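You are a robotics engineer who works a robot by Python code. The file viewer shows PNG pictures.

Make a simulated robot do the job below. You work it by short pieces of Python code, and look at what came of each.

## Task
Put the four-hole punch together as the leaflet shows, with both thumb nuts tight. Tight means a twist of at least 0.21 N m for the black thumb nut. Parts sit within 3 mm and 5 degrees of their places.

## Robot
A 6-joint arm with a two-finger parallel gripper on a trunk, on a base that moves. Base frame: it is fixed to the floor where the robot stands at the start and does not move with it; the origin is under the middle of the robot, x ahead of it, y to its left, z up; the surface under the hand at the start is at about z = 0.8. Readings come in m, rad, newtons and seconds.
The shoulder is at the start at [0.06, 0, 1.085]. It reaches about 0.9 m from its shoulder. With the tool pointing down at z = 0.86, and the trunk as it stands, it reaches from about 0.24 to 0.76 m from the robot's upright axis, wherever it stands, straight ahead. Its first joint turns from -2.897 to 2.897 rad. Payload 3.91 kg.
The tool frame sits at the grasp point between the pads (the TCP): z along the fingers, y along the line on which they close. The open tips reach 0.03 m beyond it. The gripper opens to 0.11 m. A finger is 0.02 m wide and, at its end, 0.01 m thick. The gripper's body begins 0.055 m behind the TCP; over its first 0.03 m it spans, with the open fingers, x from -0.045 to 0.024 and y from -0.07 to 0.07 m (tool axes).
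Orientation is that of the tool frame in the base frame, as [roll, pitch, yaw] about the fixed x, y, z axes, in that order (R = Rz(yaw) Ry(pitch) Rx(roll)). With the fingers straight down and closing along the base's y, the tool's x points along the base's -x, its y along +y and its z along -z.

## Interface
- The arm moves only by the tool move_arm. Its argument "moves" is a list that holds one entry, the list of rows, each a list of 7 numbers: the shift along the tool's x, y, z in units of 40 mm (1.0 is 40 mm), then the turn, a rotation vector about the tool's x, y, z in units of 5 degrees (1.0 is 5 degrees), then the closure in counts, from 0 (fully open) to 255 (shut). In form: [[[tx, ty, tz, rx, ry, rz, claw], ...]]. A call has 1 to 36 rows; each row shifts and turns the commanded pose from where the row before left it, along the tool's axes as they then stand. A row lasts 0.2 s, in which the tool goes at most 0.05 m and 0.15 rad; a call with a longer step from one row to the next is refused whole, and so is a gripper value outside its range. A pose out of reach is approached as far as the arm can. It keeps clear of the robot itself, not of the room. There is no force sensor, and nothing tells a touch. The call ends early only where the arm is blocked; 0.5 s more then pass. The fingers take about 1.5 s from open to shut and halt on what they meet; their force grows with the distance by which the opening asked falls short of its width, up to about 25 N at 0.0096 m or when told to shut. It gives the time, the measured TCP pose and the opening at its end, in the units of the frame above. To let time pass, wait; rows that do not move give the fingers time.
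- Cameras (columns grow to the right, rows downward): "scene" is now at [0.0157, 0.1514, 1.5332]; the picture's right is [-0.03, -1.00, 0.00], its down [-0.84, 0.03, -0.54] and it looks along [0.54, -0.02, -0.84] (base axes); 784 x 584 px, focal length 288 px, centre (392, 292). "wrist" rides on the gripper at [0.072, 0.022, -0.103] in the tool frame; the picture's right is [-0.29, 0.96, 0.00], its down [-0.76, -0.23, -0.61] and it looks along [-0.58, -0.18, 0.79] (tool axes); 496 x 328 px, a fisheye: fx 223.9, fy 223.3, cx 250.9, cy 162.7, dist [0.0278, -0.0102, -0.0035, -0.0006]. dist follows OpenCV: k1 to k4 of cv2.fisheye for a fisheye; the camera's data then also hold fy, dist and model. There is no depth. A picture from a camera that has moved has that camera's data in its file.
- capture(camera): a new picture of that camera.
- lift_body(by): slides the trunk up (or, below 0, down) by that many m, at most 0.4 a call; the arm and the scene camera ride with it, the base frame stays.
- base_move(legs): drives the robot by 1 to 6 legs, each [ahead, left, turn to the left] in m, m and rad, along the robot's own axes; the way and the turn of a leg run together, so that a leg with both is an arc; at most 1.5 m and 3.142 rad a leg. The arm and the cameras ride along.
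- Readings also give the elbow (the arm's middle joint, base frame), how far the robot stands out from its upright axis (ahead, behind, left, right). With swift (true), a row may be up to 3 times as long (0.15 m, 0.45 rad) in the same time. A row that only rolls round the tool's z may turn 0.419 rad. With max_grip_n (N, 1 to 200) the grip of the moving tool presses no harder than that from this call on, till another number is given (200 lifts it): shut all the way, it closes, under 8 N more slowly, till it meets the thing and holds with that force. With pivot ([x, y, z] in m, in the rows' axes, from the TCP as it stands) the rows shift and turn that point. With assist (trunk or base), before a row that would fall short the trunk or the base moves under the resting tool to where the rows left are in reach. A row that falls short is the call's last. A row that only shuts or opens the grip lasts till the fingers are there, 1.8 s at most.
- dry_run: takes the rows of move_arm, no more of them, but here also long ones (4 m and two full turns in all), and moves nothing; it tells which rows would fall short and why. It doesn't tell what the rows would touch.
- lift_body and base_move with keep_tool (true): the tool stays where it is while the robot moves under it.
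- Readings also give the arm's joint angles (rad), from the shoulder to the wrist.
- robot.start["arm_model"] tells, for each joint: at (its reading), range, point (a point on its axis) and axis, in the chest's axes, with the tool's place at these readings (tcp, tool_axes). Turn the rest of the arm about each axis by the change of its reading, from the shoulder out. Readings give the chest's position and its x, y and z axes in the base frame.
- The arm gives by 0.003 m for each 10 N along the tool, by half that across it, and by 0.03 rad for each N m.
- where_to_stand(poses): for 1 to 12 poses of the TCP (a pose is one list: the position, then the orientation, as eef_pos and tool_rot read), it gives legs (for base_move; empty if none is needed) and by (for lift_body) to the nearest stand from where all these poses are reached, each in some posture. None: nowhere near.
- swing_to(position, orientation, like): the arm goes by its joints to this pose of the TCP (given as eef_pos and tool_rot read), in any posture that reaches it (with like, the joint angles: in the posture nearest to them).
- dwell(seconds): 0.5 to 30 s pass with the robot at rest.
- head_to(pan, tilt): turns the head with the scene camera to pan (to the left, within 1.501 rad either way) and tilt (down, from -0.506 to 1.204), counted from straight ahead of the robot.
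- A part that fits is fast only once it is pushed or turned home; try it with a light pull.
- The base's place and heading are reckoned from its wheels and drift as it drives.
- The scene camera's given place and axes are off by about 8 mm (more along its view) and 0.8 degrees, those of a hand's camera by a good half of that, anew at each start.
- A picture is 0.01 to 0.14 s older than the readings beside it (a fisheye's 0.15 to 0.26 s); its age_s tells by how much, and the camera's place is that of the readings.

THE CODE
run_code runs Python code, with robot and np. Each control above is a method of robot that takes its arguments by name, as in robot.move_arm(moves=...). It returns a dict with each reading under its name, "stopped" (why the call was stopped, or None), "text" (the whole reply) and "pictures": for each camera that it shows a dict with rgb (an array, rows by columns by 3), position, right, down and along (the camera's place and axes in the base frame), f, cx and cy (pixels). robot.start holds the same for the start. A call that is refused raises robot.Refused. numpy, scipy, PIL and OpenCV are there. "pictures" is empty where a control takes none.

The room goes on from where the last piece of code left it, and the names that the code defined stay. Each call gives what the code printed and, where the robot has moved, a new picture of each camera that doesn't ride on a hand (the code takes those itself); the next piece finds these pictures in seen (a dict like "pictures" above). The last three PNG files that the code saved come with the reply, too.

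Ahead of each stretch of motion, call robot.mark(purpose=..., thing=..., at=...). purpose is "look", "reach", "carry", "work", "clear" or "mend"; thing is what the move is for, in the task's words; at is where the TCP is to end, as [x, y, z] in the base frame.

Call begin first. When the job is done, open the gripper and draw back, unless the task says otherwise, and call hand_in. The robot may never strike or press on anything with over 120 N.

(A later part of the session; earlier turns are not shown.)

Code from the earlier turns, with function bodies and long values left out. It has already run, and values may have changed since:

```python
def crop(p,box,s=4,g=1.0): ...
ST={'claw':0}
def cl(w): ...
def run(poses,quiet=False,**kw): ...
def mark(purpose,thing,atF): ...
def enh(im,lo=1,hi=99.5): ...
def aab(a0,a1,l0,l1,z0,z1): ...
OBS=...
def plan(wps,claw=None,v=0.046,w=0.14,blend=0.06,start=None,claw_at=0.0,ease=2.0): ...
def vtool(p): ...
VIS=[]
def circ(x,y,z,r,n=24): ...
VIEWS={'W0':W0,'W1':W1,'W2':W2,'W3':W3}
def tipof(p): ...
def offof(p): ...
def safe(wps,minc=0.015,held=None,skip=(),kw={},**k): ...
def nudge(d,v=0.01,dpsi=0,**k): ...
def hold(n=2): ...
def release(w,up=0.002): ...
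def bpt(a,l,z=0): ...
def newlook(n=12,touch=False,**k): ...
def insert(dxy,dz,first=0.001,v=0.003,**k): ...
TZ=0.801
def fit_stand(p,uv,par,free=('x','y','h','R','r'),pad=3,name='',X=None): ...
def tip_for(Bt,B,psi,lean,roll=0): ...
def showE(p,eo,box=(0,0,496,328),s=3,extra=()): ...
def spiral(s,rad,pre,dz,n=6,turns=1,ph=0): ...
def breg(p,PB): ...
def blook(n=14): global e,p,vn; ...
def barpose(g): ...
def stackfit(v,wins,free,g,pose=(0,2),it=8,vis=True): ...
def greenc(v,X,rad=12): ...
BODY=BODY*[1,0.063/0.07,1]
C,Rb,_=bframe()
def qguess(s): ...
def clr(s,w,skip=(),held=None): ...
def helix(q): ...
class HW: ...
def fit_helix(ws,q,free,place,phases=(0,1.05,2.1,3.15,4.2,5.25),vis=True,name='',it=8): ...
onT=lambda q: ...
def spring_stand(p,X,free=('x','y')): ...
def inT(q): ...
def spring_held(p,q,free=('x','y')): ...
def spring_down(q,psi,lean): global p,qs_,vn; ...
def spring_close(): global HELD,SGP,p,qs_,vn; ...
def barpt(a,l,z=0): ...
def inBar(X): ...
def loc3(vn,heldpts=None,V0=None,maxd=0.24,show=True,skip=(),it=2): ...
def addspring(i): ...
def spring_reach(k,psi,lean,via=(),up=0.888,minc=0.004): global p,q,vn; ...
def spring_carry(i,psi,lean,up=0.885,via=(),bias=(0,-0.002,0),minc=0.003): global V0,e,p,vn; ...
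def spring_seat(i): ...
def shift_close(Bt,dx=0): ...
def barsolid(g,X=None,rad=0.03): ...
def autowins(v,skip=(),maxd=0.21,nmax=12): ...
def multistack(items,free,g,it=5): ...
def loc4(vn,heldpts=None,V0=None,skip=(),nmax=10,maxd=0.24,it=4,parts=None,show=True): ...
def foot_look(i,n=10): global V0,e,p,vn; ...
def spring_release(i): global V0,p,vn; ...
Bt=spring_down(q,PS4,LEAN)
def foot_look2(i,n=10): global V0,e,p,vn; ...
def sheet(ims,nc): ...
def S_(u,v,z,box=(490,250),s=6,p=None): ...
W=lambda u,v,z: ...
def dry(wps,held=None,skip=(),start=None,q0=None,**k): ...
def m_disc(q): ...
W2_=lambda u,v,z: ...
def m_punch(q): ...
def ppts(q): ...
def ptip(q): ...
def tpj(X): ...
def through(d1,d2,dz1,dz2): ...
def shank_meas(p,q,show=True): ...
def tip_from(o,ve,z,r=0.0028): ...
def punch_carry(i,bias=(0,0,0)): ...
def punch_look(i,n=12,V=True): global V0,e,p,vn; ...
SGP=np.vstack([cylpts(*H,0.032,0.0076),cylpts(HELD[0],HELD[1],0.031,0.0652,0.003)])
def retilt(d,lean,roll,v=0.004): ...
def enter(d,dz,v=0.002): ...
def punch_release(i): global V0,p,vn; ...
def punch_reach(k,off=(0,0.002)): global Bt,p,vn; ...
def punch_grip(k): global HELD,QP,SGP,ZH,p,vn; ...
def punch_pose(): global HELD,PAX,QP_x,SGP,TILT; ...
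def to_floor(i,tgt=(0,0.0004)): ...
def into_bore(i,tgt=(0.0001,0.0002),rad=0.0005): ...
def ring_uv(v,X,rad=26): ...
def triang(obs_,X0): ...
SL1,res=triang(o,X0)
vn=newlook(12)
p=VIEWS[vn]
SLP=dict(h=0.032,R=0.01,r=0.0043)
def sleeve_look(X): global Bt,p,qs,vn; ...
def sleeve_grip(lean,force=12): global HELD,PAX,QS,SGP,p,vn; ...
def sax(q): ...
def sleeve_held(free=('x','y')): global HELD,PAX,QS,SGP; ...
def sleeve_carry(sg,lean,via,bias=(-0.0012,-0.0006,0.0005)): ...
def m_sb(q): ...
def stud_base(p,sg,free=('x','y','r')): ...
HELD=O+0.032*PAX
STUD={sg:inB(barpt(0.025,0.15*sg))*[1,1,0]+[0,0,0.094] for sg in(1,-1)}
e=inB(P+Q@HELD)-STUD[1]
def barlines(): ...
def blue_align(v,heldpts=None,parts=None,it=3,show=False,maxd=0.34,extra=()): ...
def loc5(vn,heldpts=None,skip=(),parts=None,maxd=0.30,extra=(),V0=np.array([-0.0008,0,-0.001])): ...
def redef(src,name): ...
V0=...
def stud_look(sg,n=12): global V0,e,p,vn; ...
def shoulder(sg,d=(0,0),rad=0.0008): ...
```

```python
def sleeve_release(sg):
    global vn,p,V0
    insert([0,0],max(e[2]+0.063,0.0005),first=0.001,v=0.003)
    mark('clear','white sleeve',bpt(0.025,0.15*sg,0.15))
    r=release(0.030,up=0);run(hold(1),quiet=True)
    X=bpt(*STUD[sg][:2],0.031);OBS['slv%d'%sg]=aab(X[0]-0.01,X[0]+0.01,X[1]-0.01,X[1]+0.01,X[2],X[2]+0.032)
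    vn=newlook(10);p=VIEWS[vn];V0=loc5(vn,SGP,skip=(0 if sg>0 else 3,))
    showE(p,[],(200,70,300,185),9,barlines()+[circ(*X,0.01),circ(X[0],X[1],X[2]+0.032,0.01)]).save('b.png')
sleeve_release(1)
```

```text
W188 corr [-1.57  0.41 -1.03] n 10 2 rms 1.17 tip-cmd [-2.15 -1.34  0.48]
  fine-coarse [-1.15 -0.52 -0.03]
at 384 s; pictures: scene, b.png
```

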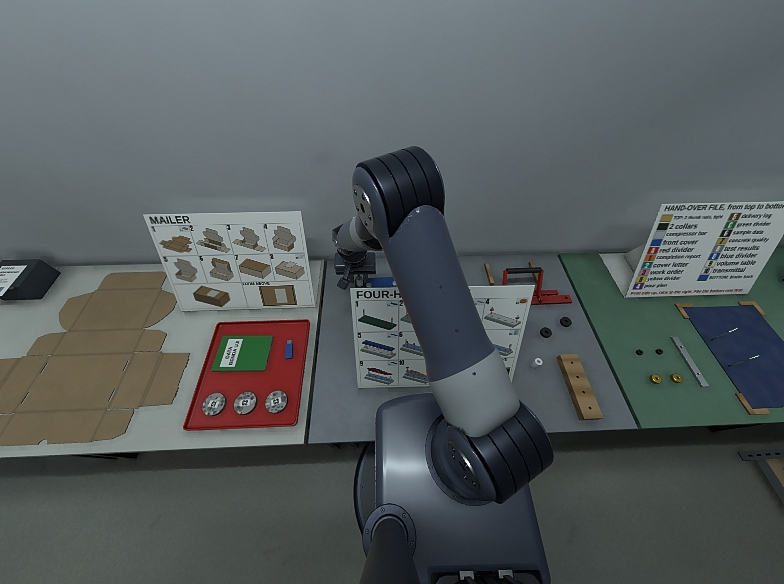

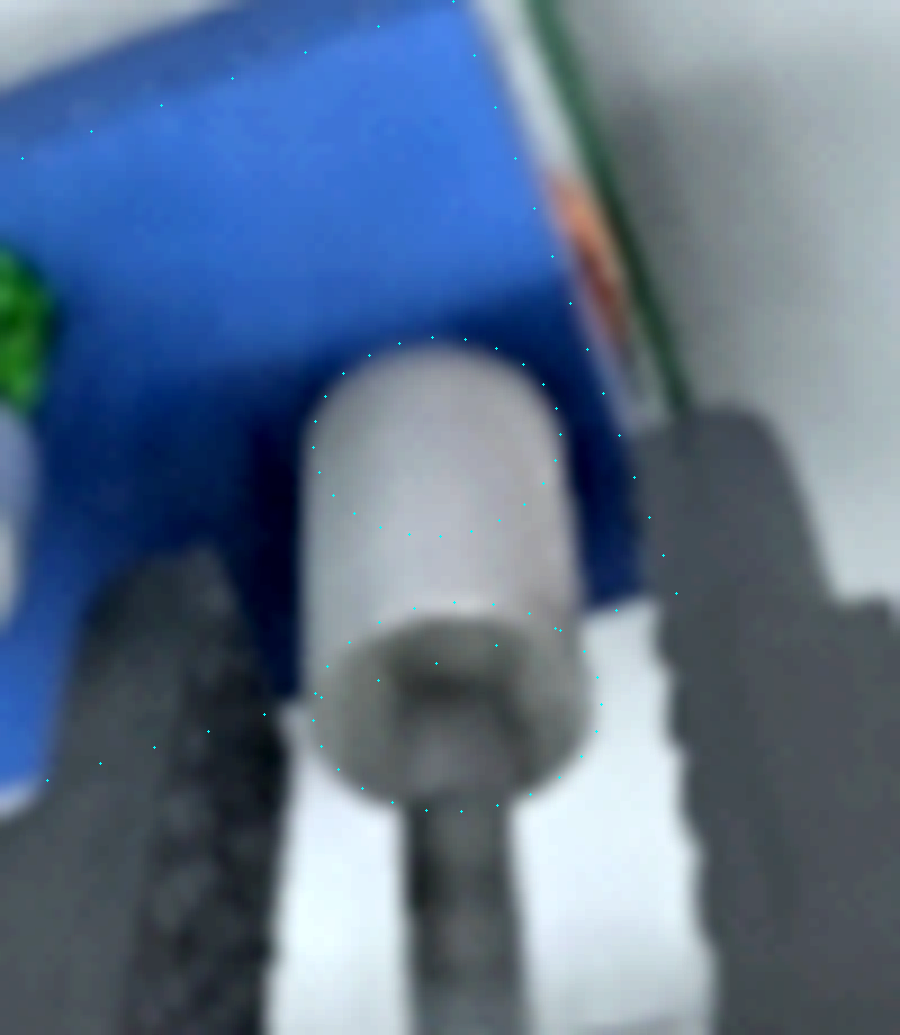

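```python
for psi in (0,20,35,50,65,80,90):
    print(psi,clr((SL1[0],SL1[1],0.82,psi,0,0),0.036,skip=('SL1',))[:2],clr((SL1[0],SL1[1],0.93,psi,0,0),0.036,skip=('SL1',))[:2])
```

```text
0 (np.float64(0.009845449390634364), [(np.float64(0.009845449390634364), 'body', 'leaflet'), (np.float64(0.03884400578084876), 'fing', 'leaflet')]) (np.float64(0.021400911235834142), [(np.float64(0.021400911235834142), 'body', 'leaflet'), (np.float64(0.04307223628547152), 'fing', 'leaflet')])
20 (np.float64(-0.001745486888630271), [(np.float64(-0.001745486888630271), 'body', 'leaflet'), (np.float64(0.036448376570415636), 'fing', 'leaflet')]) (np.float64(0.03759565934061491), [(np.float64(0.03759565934061491), 'body', 'leaflet'), (np.float64(0.045554501343341665), 'fing', 'leaflet')])
35 (np.float64(-0.00027105511431357865), [(np.float64(-0.00027105511431357865), 'body', 'leaflet'), (np.float64(0.03753641444137998), 'fing', 'leaflet')]) (np.float64(0.04659468564243069), [(np.float64(0.04659468564243069), 'body', 'leaflet'), (np.float64(0.049055470244293436), 'fing', 'leaflet')])
50 (np.float64(0.011399248194269896), [(np.float64(0.011399248194269896), 'body', 'leaflet'), (np.float64(0.04103051565948987), 'fing', 'leaflet')]) (np.float64(0.0504299800415548), [(np.float64(0.0504299800415548), 'body', 'leaflet'), (np.float64(0.0546128788456463), 'fing', 'leaflet')])
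65 (np.float64(0.02127987358296059), [(np.float64(0.02127987358296059), 'body', 'leaflet'), (np.float64(0.04669255974217121), 'fing', 'leaflet')]) (np.float64(0.047943796753168545), [(np.float64(0.047943796753168545), 'body', 'leaflet'), (np.float64(0.06128760869278583), 'fing', 'leaflet')])
80 (np.float64(0.027007878499106415), [(np.float64(0.027007878499106415), 'body', 'leaflet'), (np.float64(0.047649461548072085), 'flange', 'leaflet')]) (np.float64(0.03820133086757899), [(np.float64(0.03820133086757899), 'body', 'leaflet'), (np.float64(0.06440965528272714), 'fing', 'leaflet')])
90 (np.float64(0.027844620716015123), [(np.float64(0.027844620716015123), 'body', 'leaflet'), (np.float64(0.04764946150855801), 'flange', 'leaflet')]) (np.float64(0.02806366366133571), [(np.float64(0.02806366366133571), 'body', 'leaflet'), (np.float64(0.05984523003640664), 'fing', 'leaflet')])
at 384 s; pictures: none, as the robot has not moved
```

```python
s0=ST['s'].copy();mark('reach','white sleeve',(SL1[0],SL1[1],0.85))
wps=[(s0[0],s0[1],0.945,0,-10,0),(0.665,-0.15,0.95,0,0,0),(0.65,-0.34,0.95,20,0,0),(0.52,-0.39,0.93,60,0,0),(SL1[0],SL1[1]-0.001,0.89,72,0,0),(SL1[0],SL1[1]-0.001,0.850,72,0,0)]
r=safe(wps,minc=0.003,blend=[0.02,0.08,0.08,0.07,0.025],claw=cl(0.038),claw_at=0.3);run(hold(1),quiet=True)
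vn=newlook(12);p=VIEWS[vn];print(vn,tipof(p),offof(p));VIS.clear()
qs=fit_stand(p,None,SLP,free=('x','y'),X=SL1,name='SL1');qs=fit_stand(p,None,SLP,free=('x','y'),X=[qs['x'],qs['y']],name='SL1')
showE(p,[],(190,60,310,175),8,[circ(qs['x'],qs['y'],TZ+z,r_) for z,r_ in((0,0.01),(0.032,0.01),(0.032,0.0043))]).save('a.png')
```

```text
rows 23 ik 0.0000 lim 0.74 fing/slv1 3@0, fing/spr0 8@0, fing/studL 8@0, fing/SL1 18@22
t 389.5 meas [ 0.4026 -0.3277  0.8799] err mm [-1.9 -2.9 -0.1] rot err [ 0.19  0.03 -0.35] open 0.0376 q [0.88, 0.848, 0.0, 1.902, 0.003, 0.393, -2.136]
W189 [ 0.4029 -0.3277  0.8502] [-0.0017 -0.0029  0.0002]
SL1 x=0.4052 y=-0.3222 rms 3.41
SL1 x=0.4053 y=-0.3222 rms 3.36
at 390 s; pictures: scene, a.png
```

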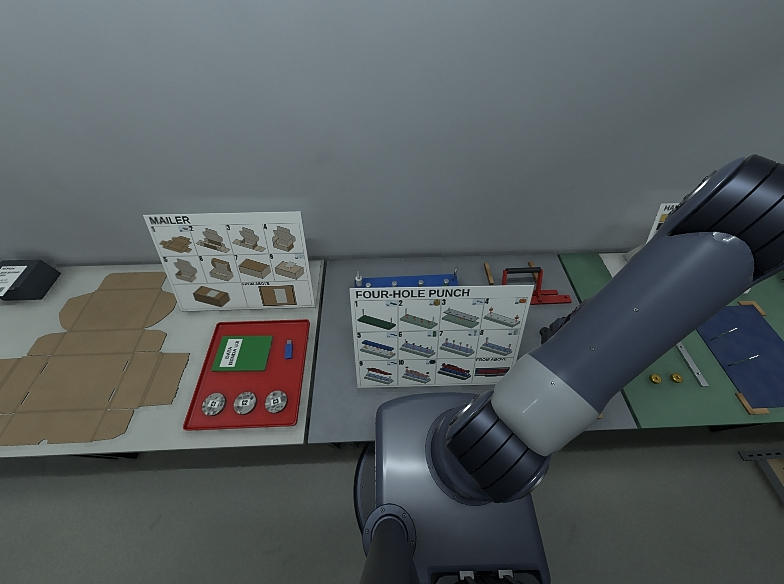

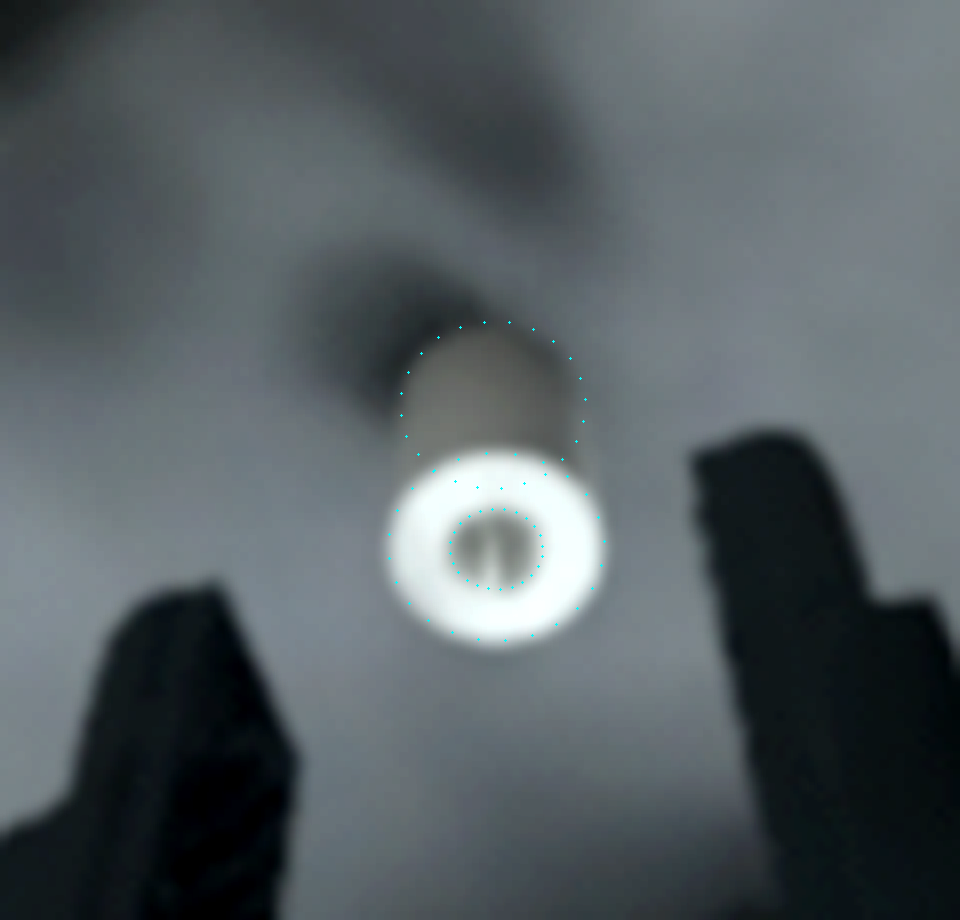

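```python
SL1=np.array([qs['x'],qs['y'],0.833]);del OBS['SL1']
r=safe([(SL1[0]-0.0003,SL1[1]+0.0004,0.8195,72,0,0)],minc=0.003,v=0.014);run(hold(1),quiet=True)
sleeve_look(SL1)
assert abs(Bt[0])<0.004 and abs(Bt[1])<0.005
sleeve_grip(0);print(vtool(p)[1].T@[0,0,-1.])
```

```text
rows 4 ik 0.0000 lim 0.75 body/leaflet 22@3, flange/leaflet 46@3, fing/leaflet 48@3, wrist/leaflet 53@3
t 390.9 meas [ 0.405  -0.3226  0.8504] err mm [ 0.1 -0.7  0.9] rot err [ 0.23  0.14 -0.35] open 0.0376 q [0.867, 0.939, 0.0, 1.892, 0.005, 0.314, -2.124]
sleeve x=0.4047 y=-0.3218 rms 3.04
sleeve x=0.4047 y=-0.3218 rms 3.04
top in tool [-0.8  -0.59 16.93] [-0.0011 -0.0005  0.0004]
open 0.0191
held x=-0.00081 y=-0.00032 rms 3.72
foot [-0.81 -0.32 48.93]
[ 0.0066 -0.006   1.    ]
at 394 s; pictures: scene, a.png
```

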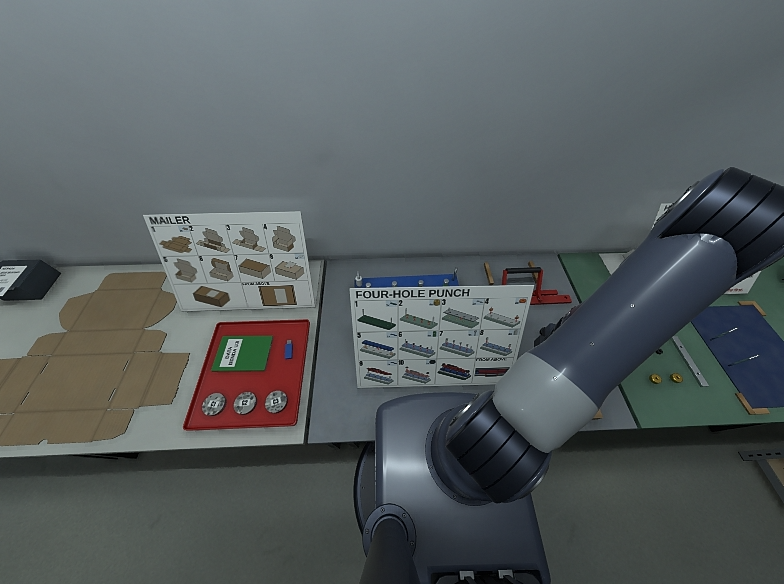

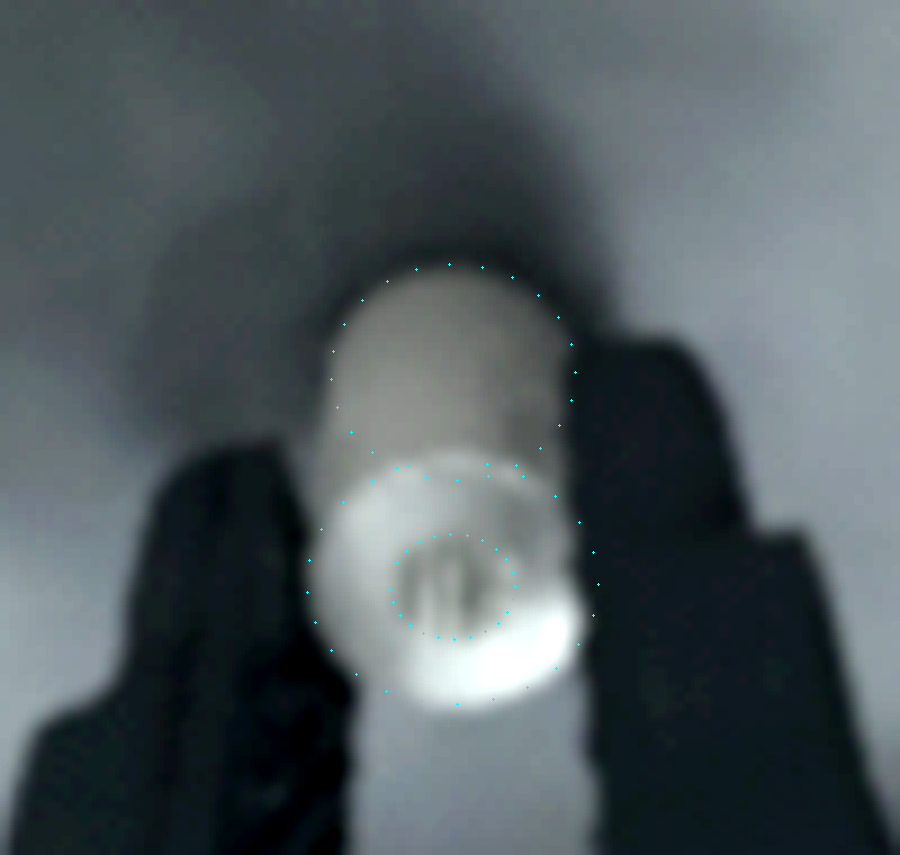

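```python
s0=ST['s'].copy();s=tip_for(bpt(*STUD[-1][:2],0.094+0.0065)-np.array([-0.0018,-0.0012,0.0012]),HELD,0,0)
mark('carry','white sleeve',bpt(0.025,-0.15,0.08))
wps=[(s0[0],s0[1]-0.003,0.89,72,0,0),(0.52,-0.395,0.94,55,0,0),(0.66,-0.33,0.962,15,0,0),(s[0],s[1],0.962,0,0,0),s]
r=safe(wps,minc=0.003,held=SGP,blend=[0.03,0.07,0.07,0.018]);run(hold(1),quiet=True);stud_look(-1)
```

```text
rows 16 ik 0.0000 lim 0.74 held/studR 5@15, fing/studR 23@15, body/leaflet 26@0, held/spr3 41@15
t 398.0 meas [ 0.6762 -0.1197  0.971 ] err mm [ 0.8 -2.5  3. ] rot err [0.21 0.17 0.21] open 0.0194 q [0.129, 0.857, 0.0, 1.374, 0.005, 0.915, -0.138]
W192 corr [-0.73  0.79 -0.09] n 10 2 rms 0.85 tip-cmd [-0.72 -2.41  1.96]
  fine-coarse [-0.15 -0.83  0.91]
foot-stud [ 0.97 -1.16  7.25] tilt [-0.18  0.28] reading z off 2.05
at 398 s; pictures: scene, a.png
```

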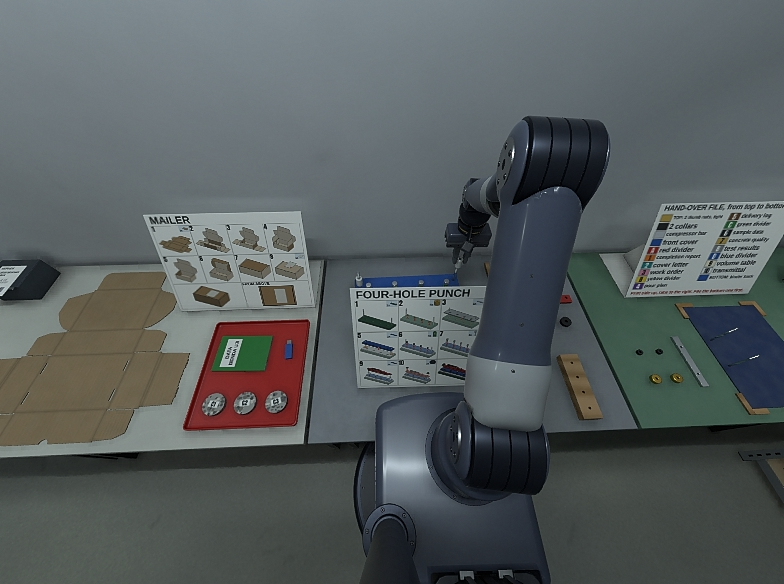

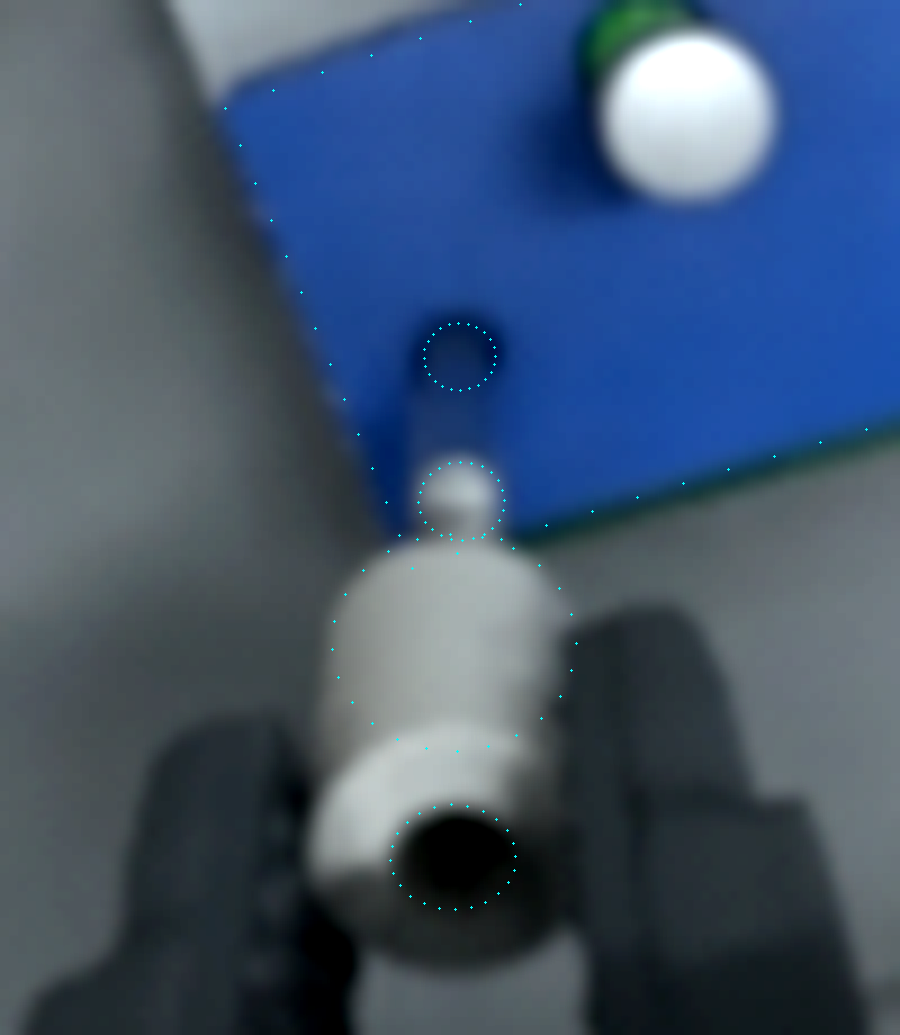

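```python
nudge(Rb@[-0.0005,0.0008,0.0038-e[2]],v=0.004,quiet=True);run(hold(1),quiet=True);stud_look(-1)
```

```text
W193 corr [-0.81  2.17  0.67] n 10 2 rms 0.90 tip-cmd [-2.08 -1.06  1.3 ]
  fine-coarse [-0.46 -0.64  1.67]
foot-stud [-0.82  1.04  3.14] tilt [-0.17  0.24] reading z off 0.63
at 400 s; pictures: scene, a.png
```

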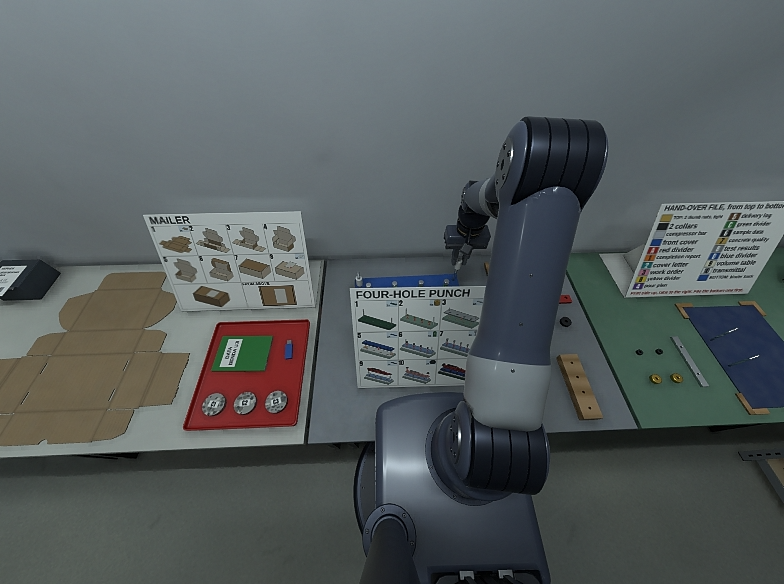

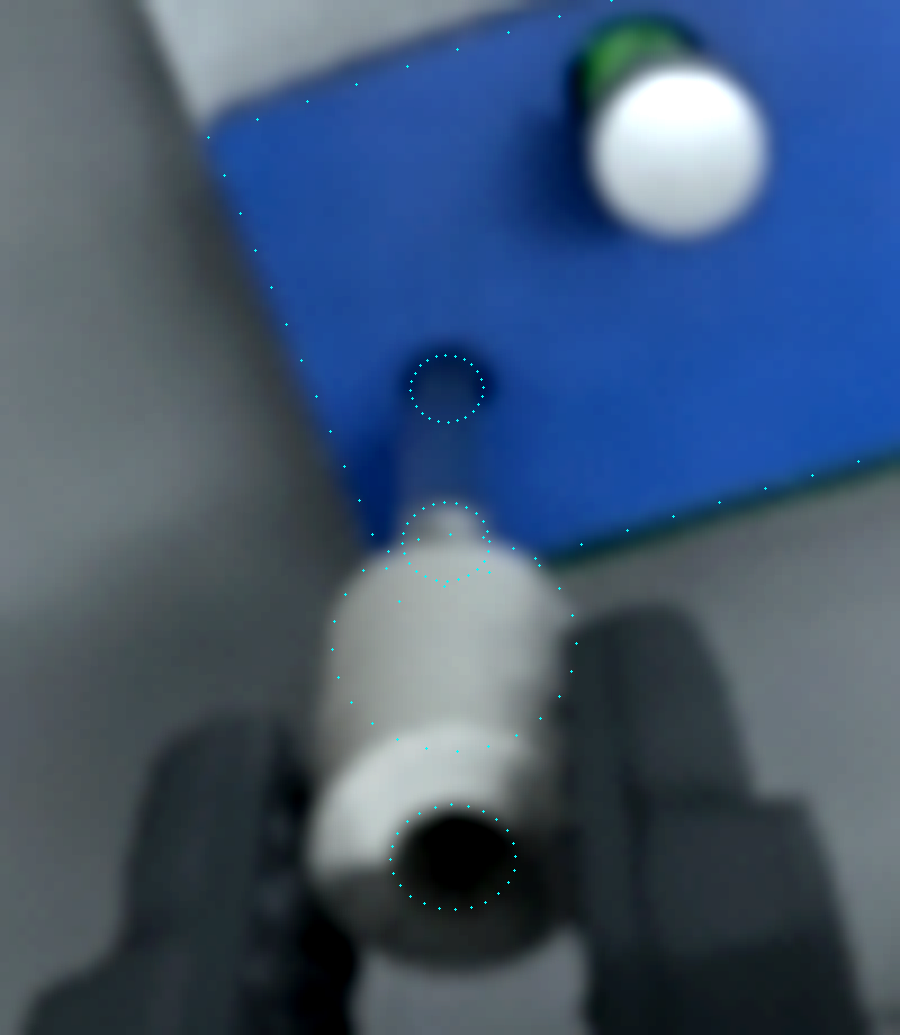

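```python
s=ST['s'].copy();s[:3]+=Rb@[0.0007,-0.0006,-0.0018];po=plan([s],ease=0)[0]
po2,s2=spiral(s,0.0006,0.0045,0.0025,turns=1.34);r=run(po+po2,quiet=True);ST['s']=s2;stud_look(-1)
```

```text
W194 corr [0.13 1.   0.95] n 10 2 rms 0.86 tip-cmd [-2.09 -0.64  0.18]
  fine-coarse [ 0.2  -0.64  1.95]
foot-stud [-0.12  0.83 -6.78] tilt [-0.19  0.16] reading z off -0.77
at 402 s; pictures: scene, a.png
```

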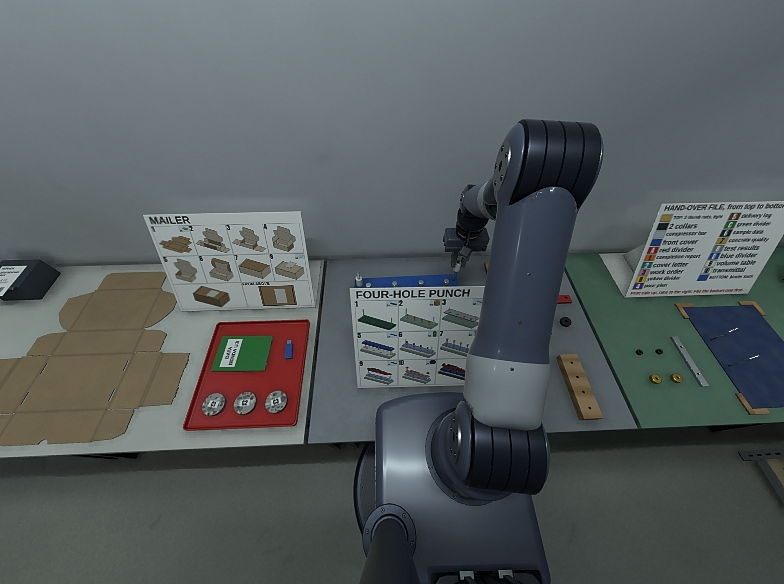

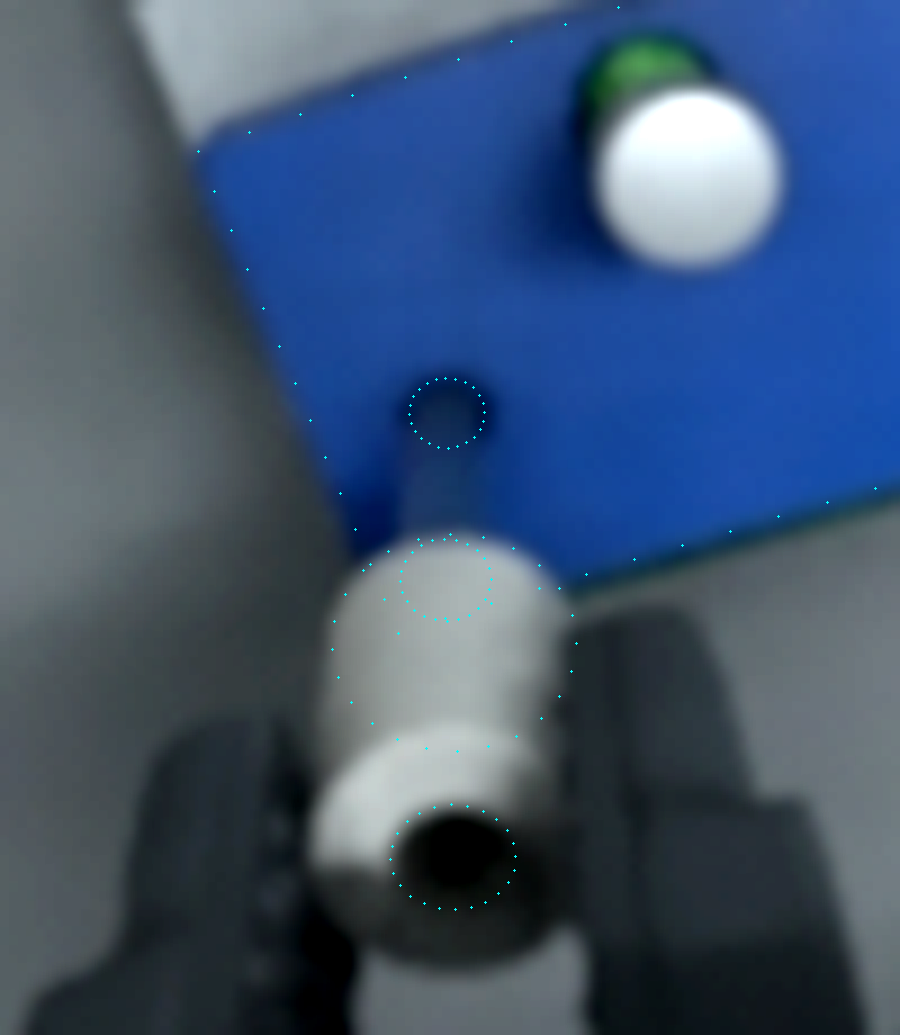

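```python
shoulder(-1,(0.0002,-0.0005))
if -0.0245<e[2]<-0.022: insert([0,0],0.004,first=0.001,v=0.002);stud_look(-1)
if e[2]<-0.0245:
    insert([0,0],e[2]+0.0615,first=0.002,v=0.007);stud_look(-1)
```

```text
W195 corr [-0.99 -0.3   0.14] n 8 2 rms 0.90 tip-cmd [-1.78 -1.01 -0.61]
  fine-coarse [-0.58 -0.72  1.14]
foot-stud [  0.38  -0.03 -25.79] tilt [-0.18  0.22] reading z off -0.76
W196 corr [-0.81  0.03 -0.6 ] n 8 2 rms 0.89 tip-cmd [-2.66 -0.71  3.07]
  fine-coarse [-0.44 -0.68  0.4 ]
foot-stud [ -0.48   0.32 -57.81] tilt [-0.15  0.27] reading z off 3.67
at 406 s; pictures: scene, a.png
```

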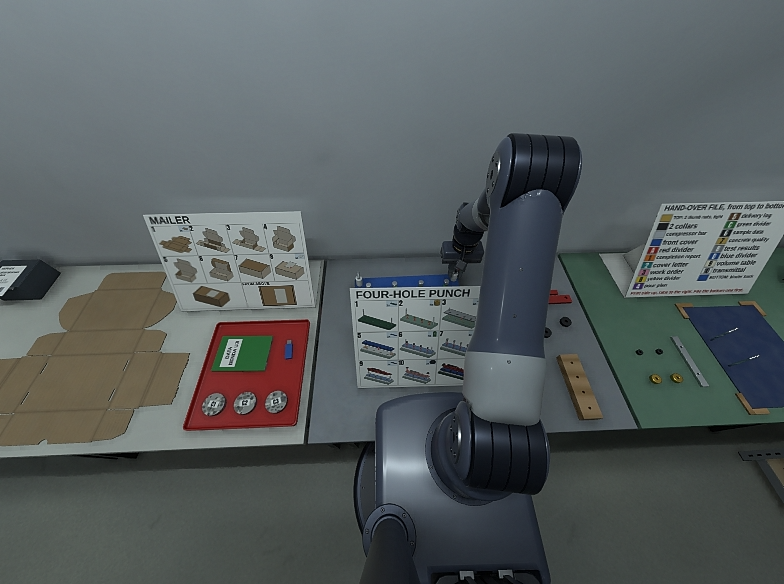

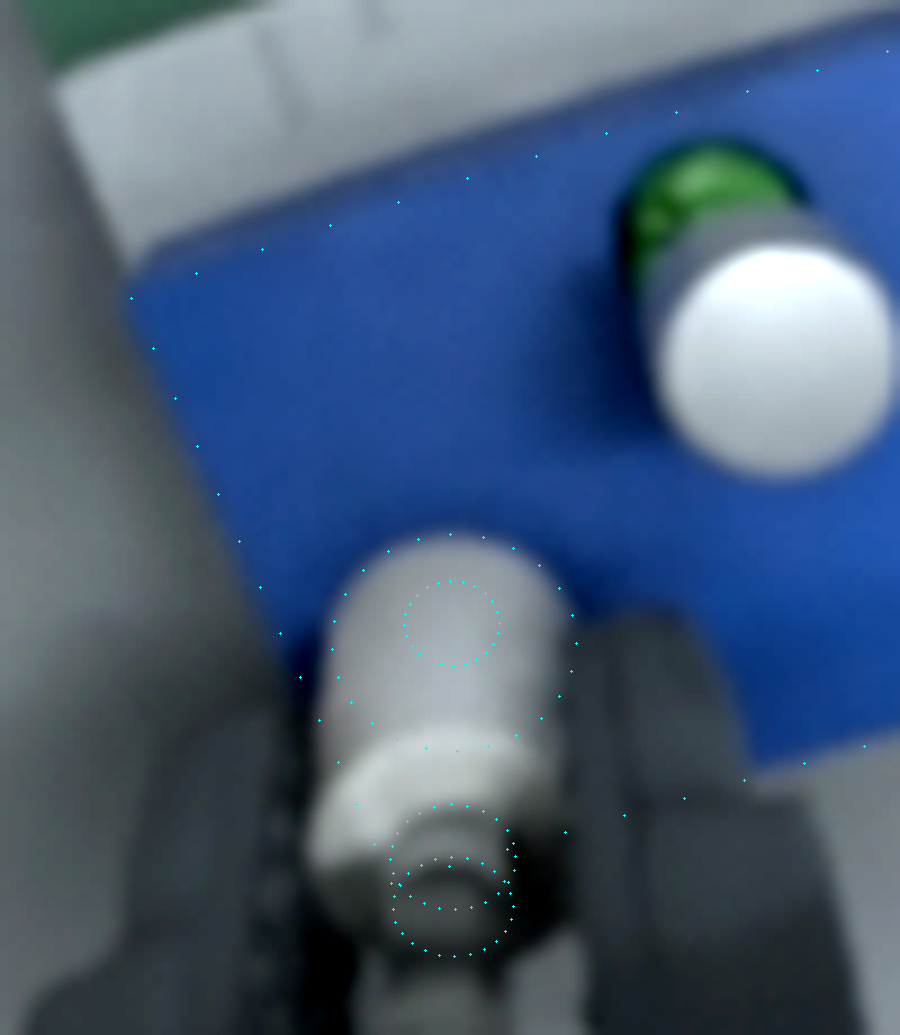

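```python
e[2]=-0.0598;sleeve_release(-1);enh(crop(p,(0,0,496,328),2.2)).save('a.png')
```

```text
W197 corr [-1.8   0.2  -0.03] n 8 2 rms 0.87 tip-cmd [-3.53  0.11  1.73]
  fine-coarse [-0.79 -0.5   0.97]
at 408 s; pictures: scene, b.png, a.png
```

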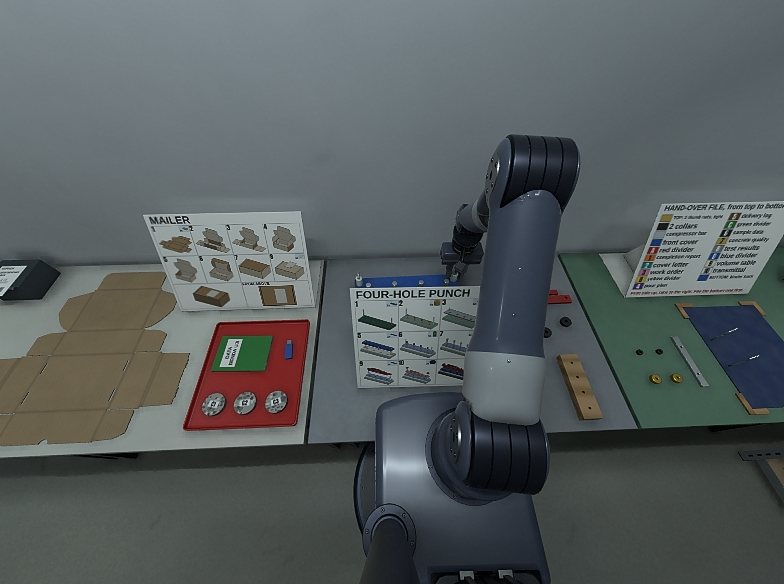

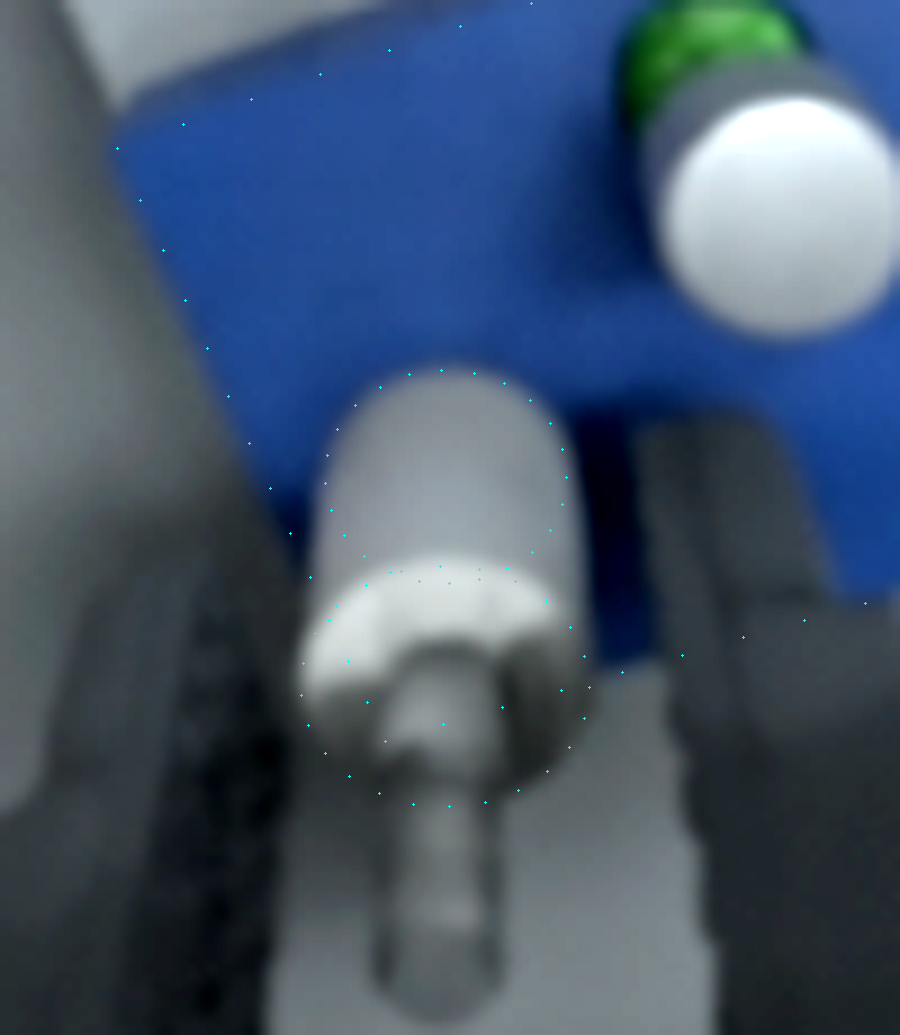

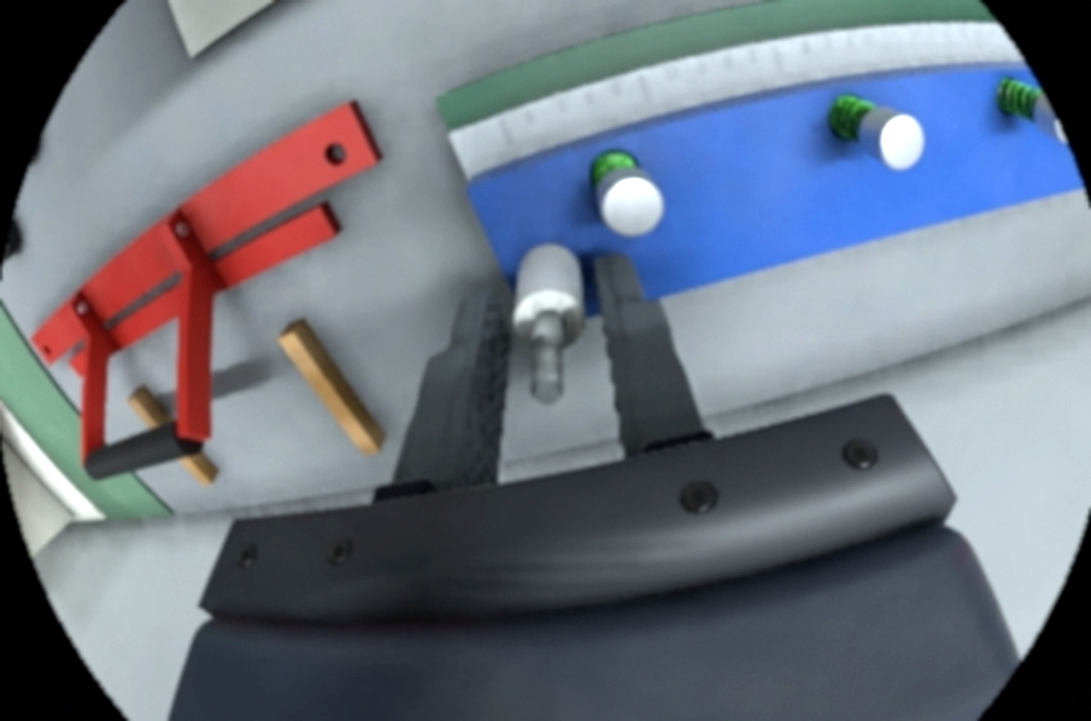

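```python
sheet([enh(crop(VIEWS[k],(0,10,200,230),3.5)) for k in ['W197','W192']],2).save('a.png')
sheet([enh(crop(VIEWS[k],(0,0,496,328),1.5)) for k in ['W82','W87','W178','W189']],2).save('b.png')
print(BODY.min(0),BODY.max(0));print(np.unique(BODY[:,2].round(3)));print([(z,BODY[np.isclose(BODY[:,2],z,atol=6e-4)][:,:2].min(0).round(3).tolist(),BODY[np.isclose(BODY[:,2],z,atol=6e-4)][:,:2].max(0).round(3).tolist()) for z in np.unique(BODY[:,2].round(3))])
```

```text
[-0.045 -0.063 -0.125] [ 0.03   0.063 -0.055]
[-0.125 -0.115 -0.105 -0.095 -0.085 -0.08  -0.075 -0.07  -0.065 -0.06  -0.055]
[(np.float64(-0.125), [-0.045, -0.054], [0.03, 0.054]), (np.float64(-0.115), [-0.045, -0.054], [0.03, 0.054]), (np.float64(-0.105), [-0.045, -0.054], [0.03, 0.054]), (np.float64(-0.095), [-0.045, -0.054], [0.03, 0.054]), (np.float64(-0.085), [-0.045, -0.063], [0.03, 0.063]), (np.float64(-0.08), [-0.045, -0.063], [0.024, 0.063]), (np.float64(-0.075), [-0.045, -0.063], [0.024, 0.063]), (np.float64(-0.07), [-0.045, -0.063], [0.024, 0.063]), (np.float64(-0.065), [-0.045, -0.063], [0.024, 0.063]), (np.float64(-0.06), [-0.045, -0.063], [0.024, 0.063]), (np.float64(-0.055), [-0.045, -0.063], [0.024, 0.063])]
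at 408 s; pictures: a.png, b.png
```

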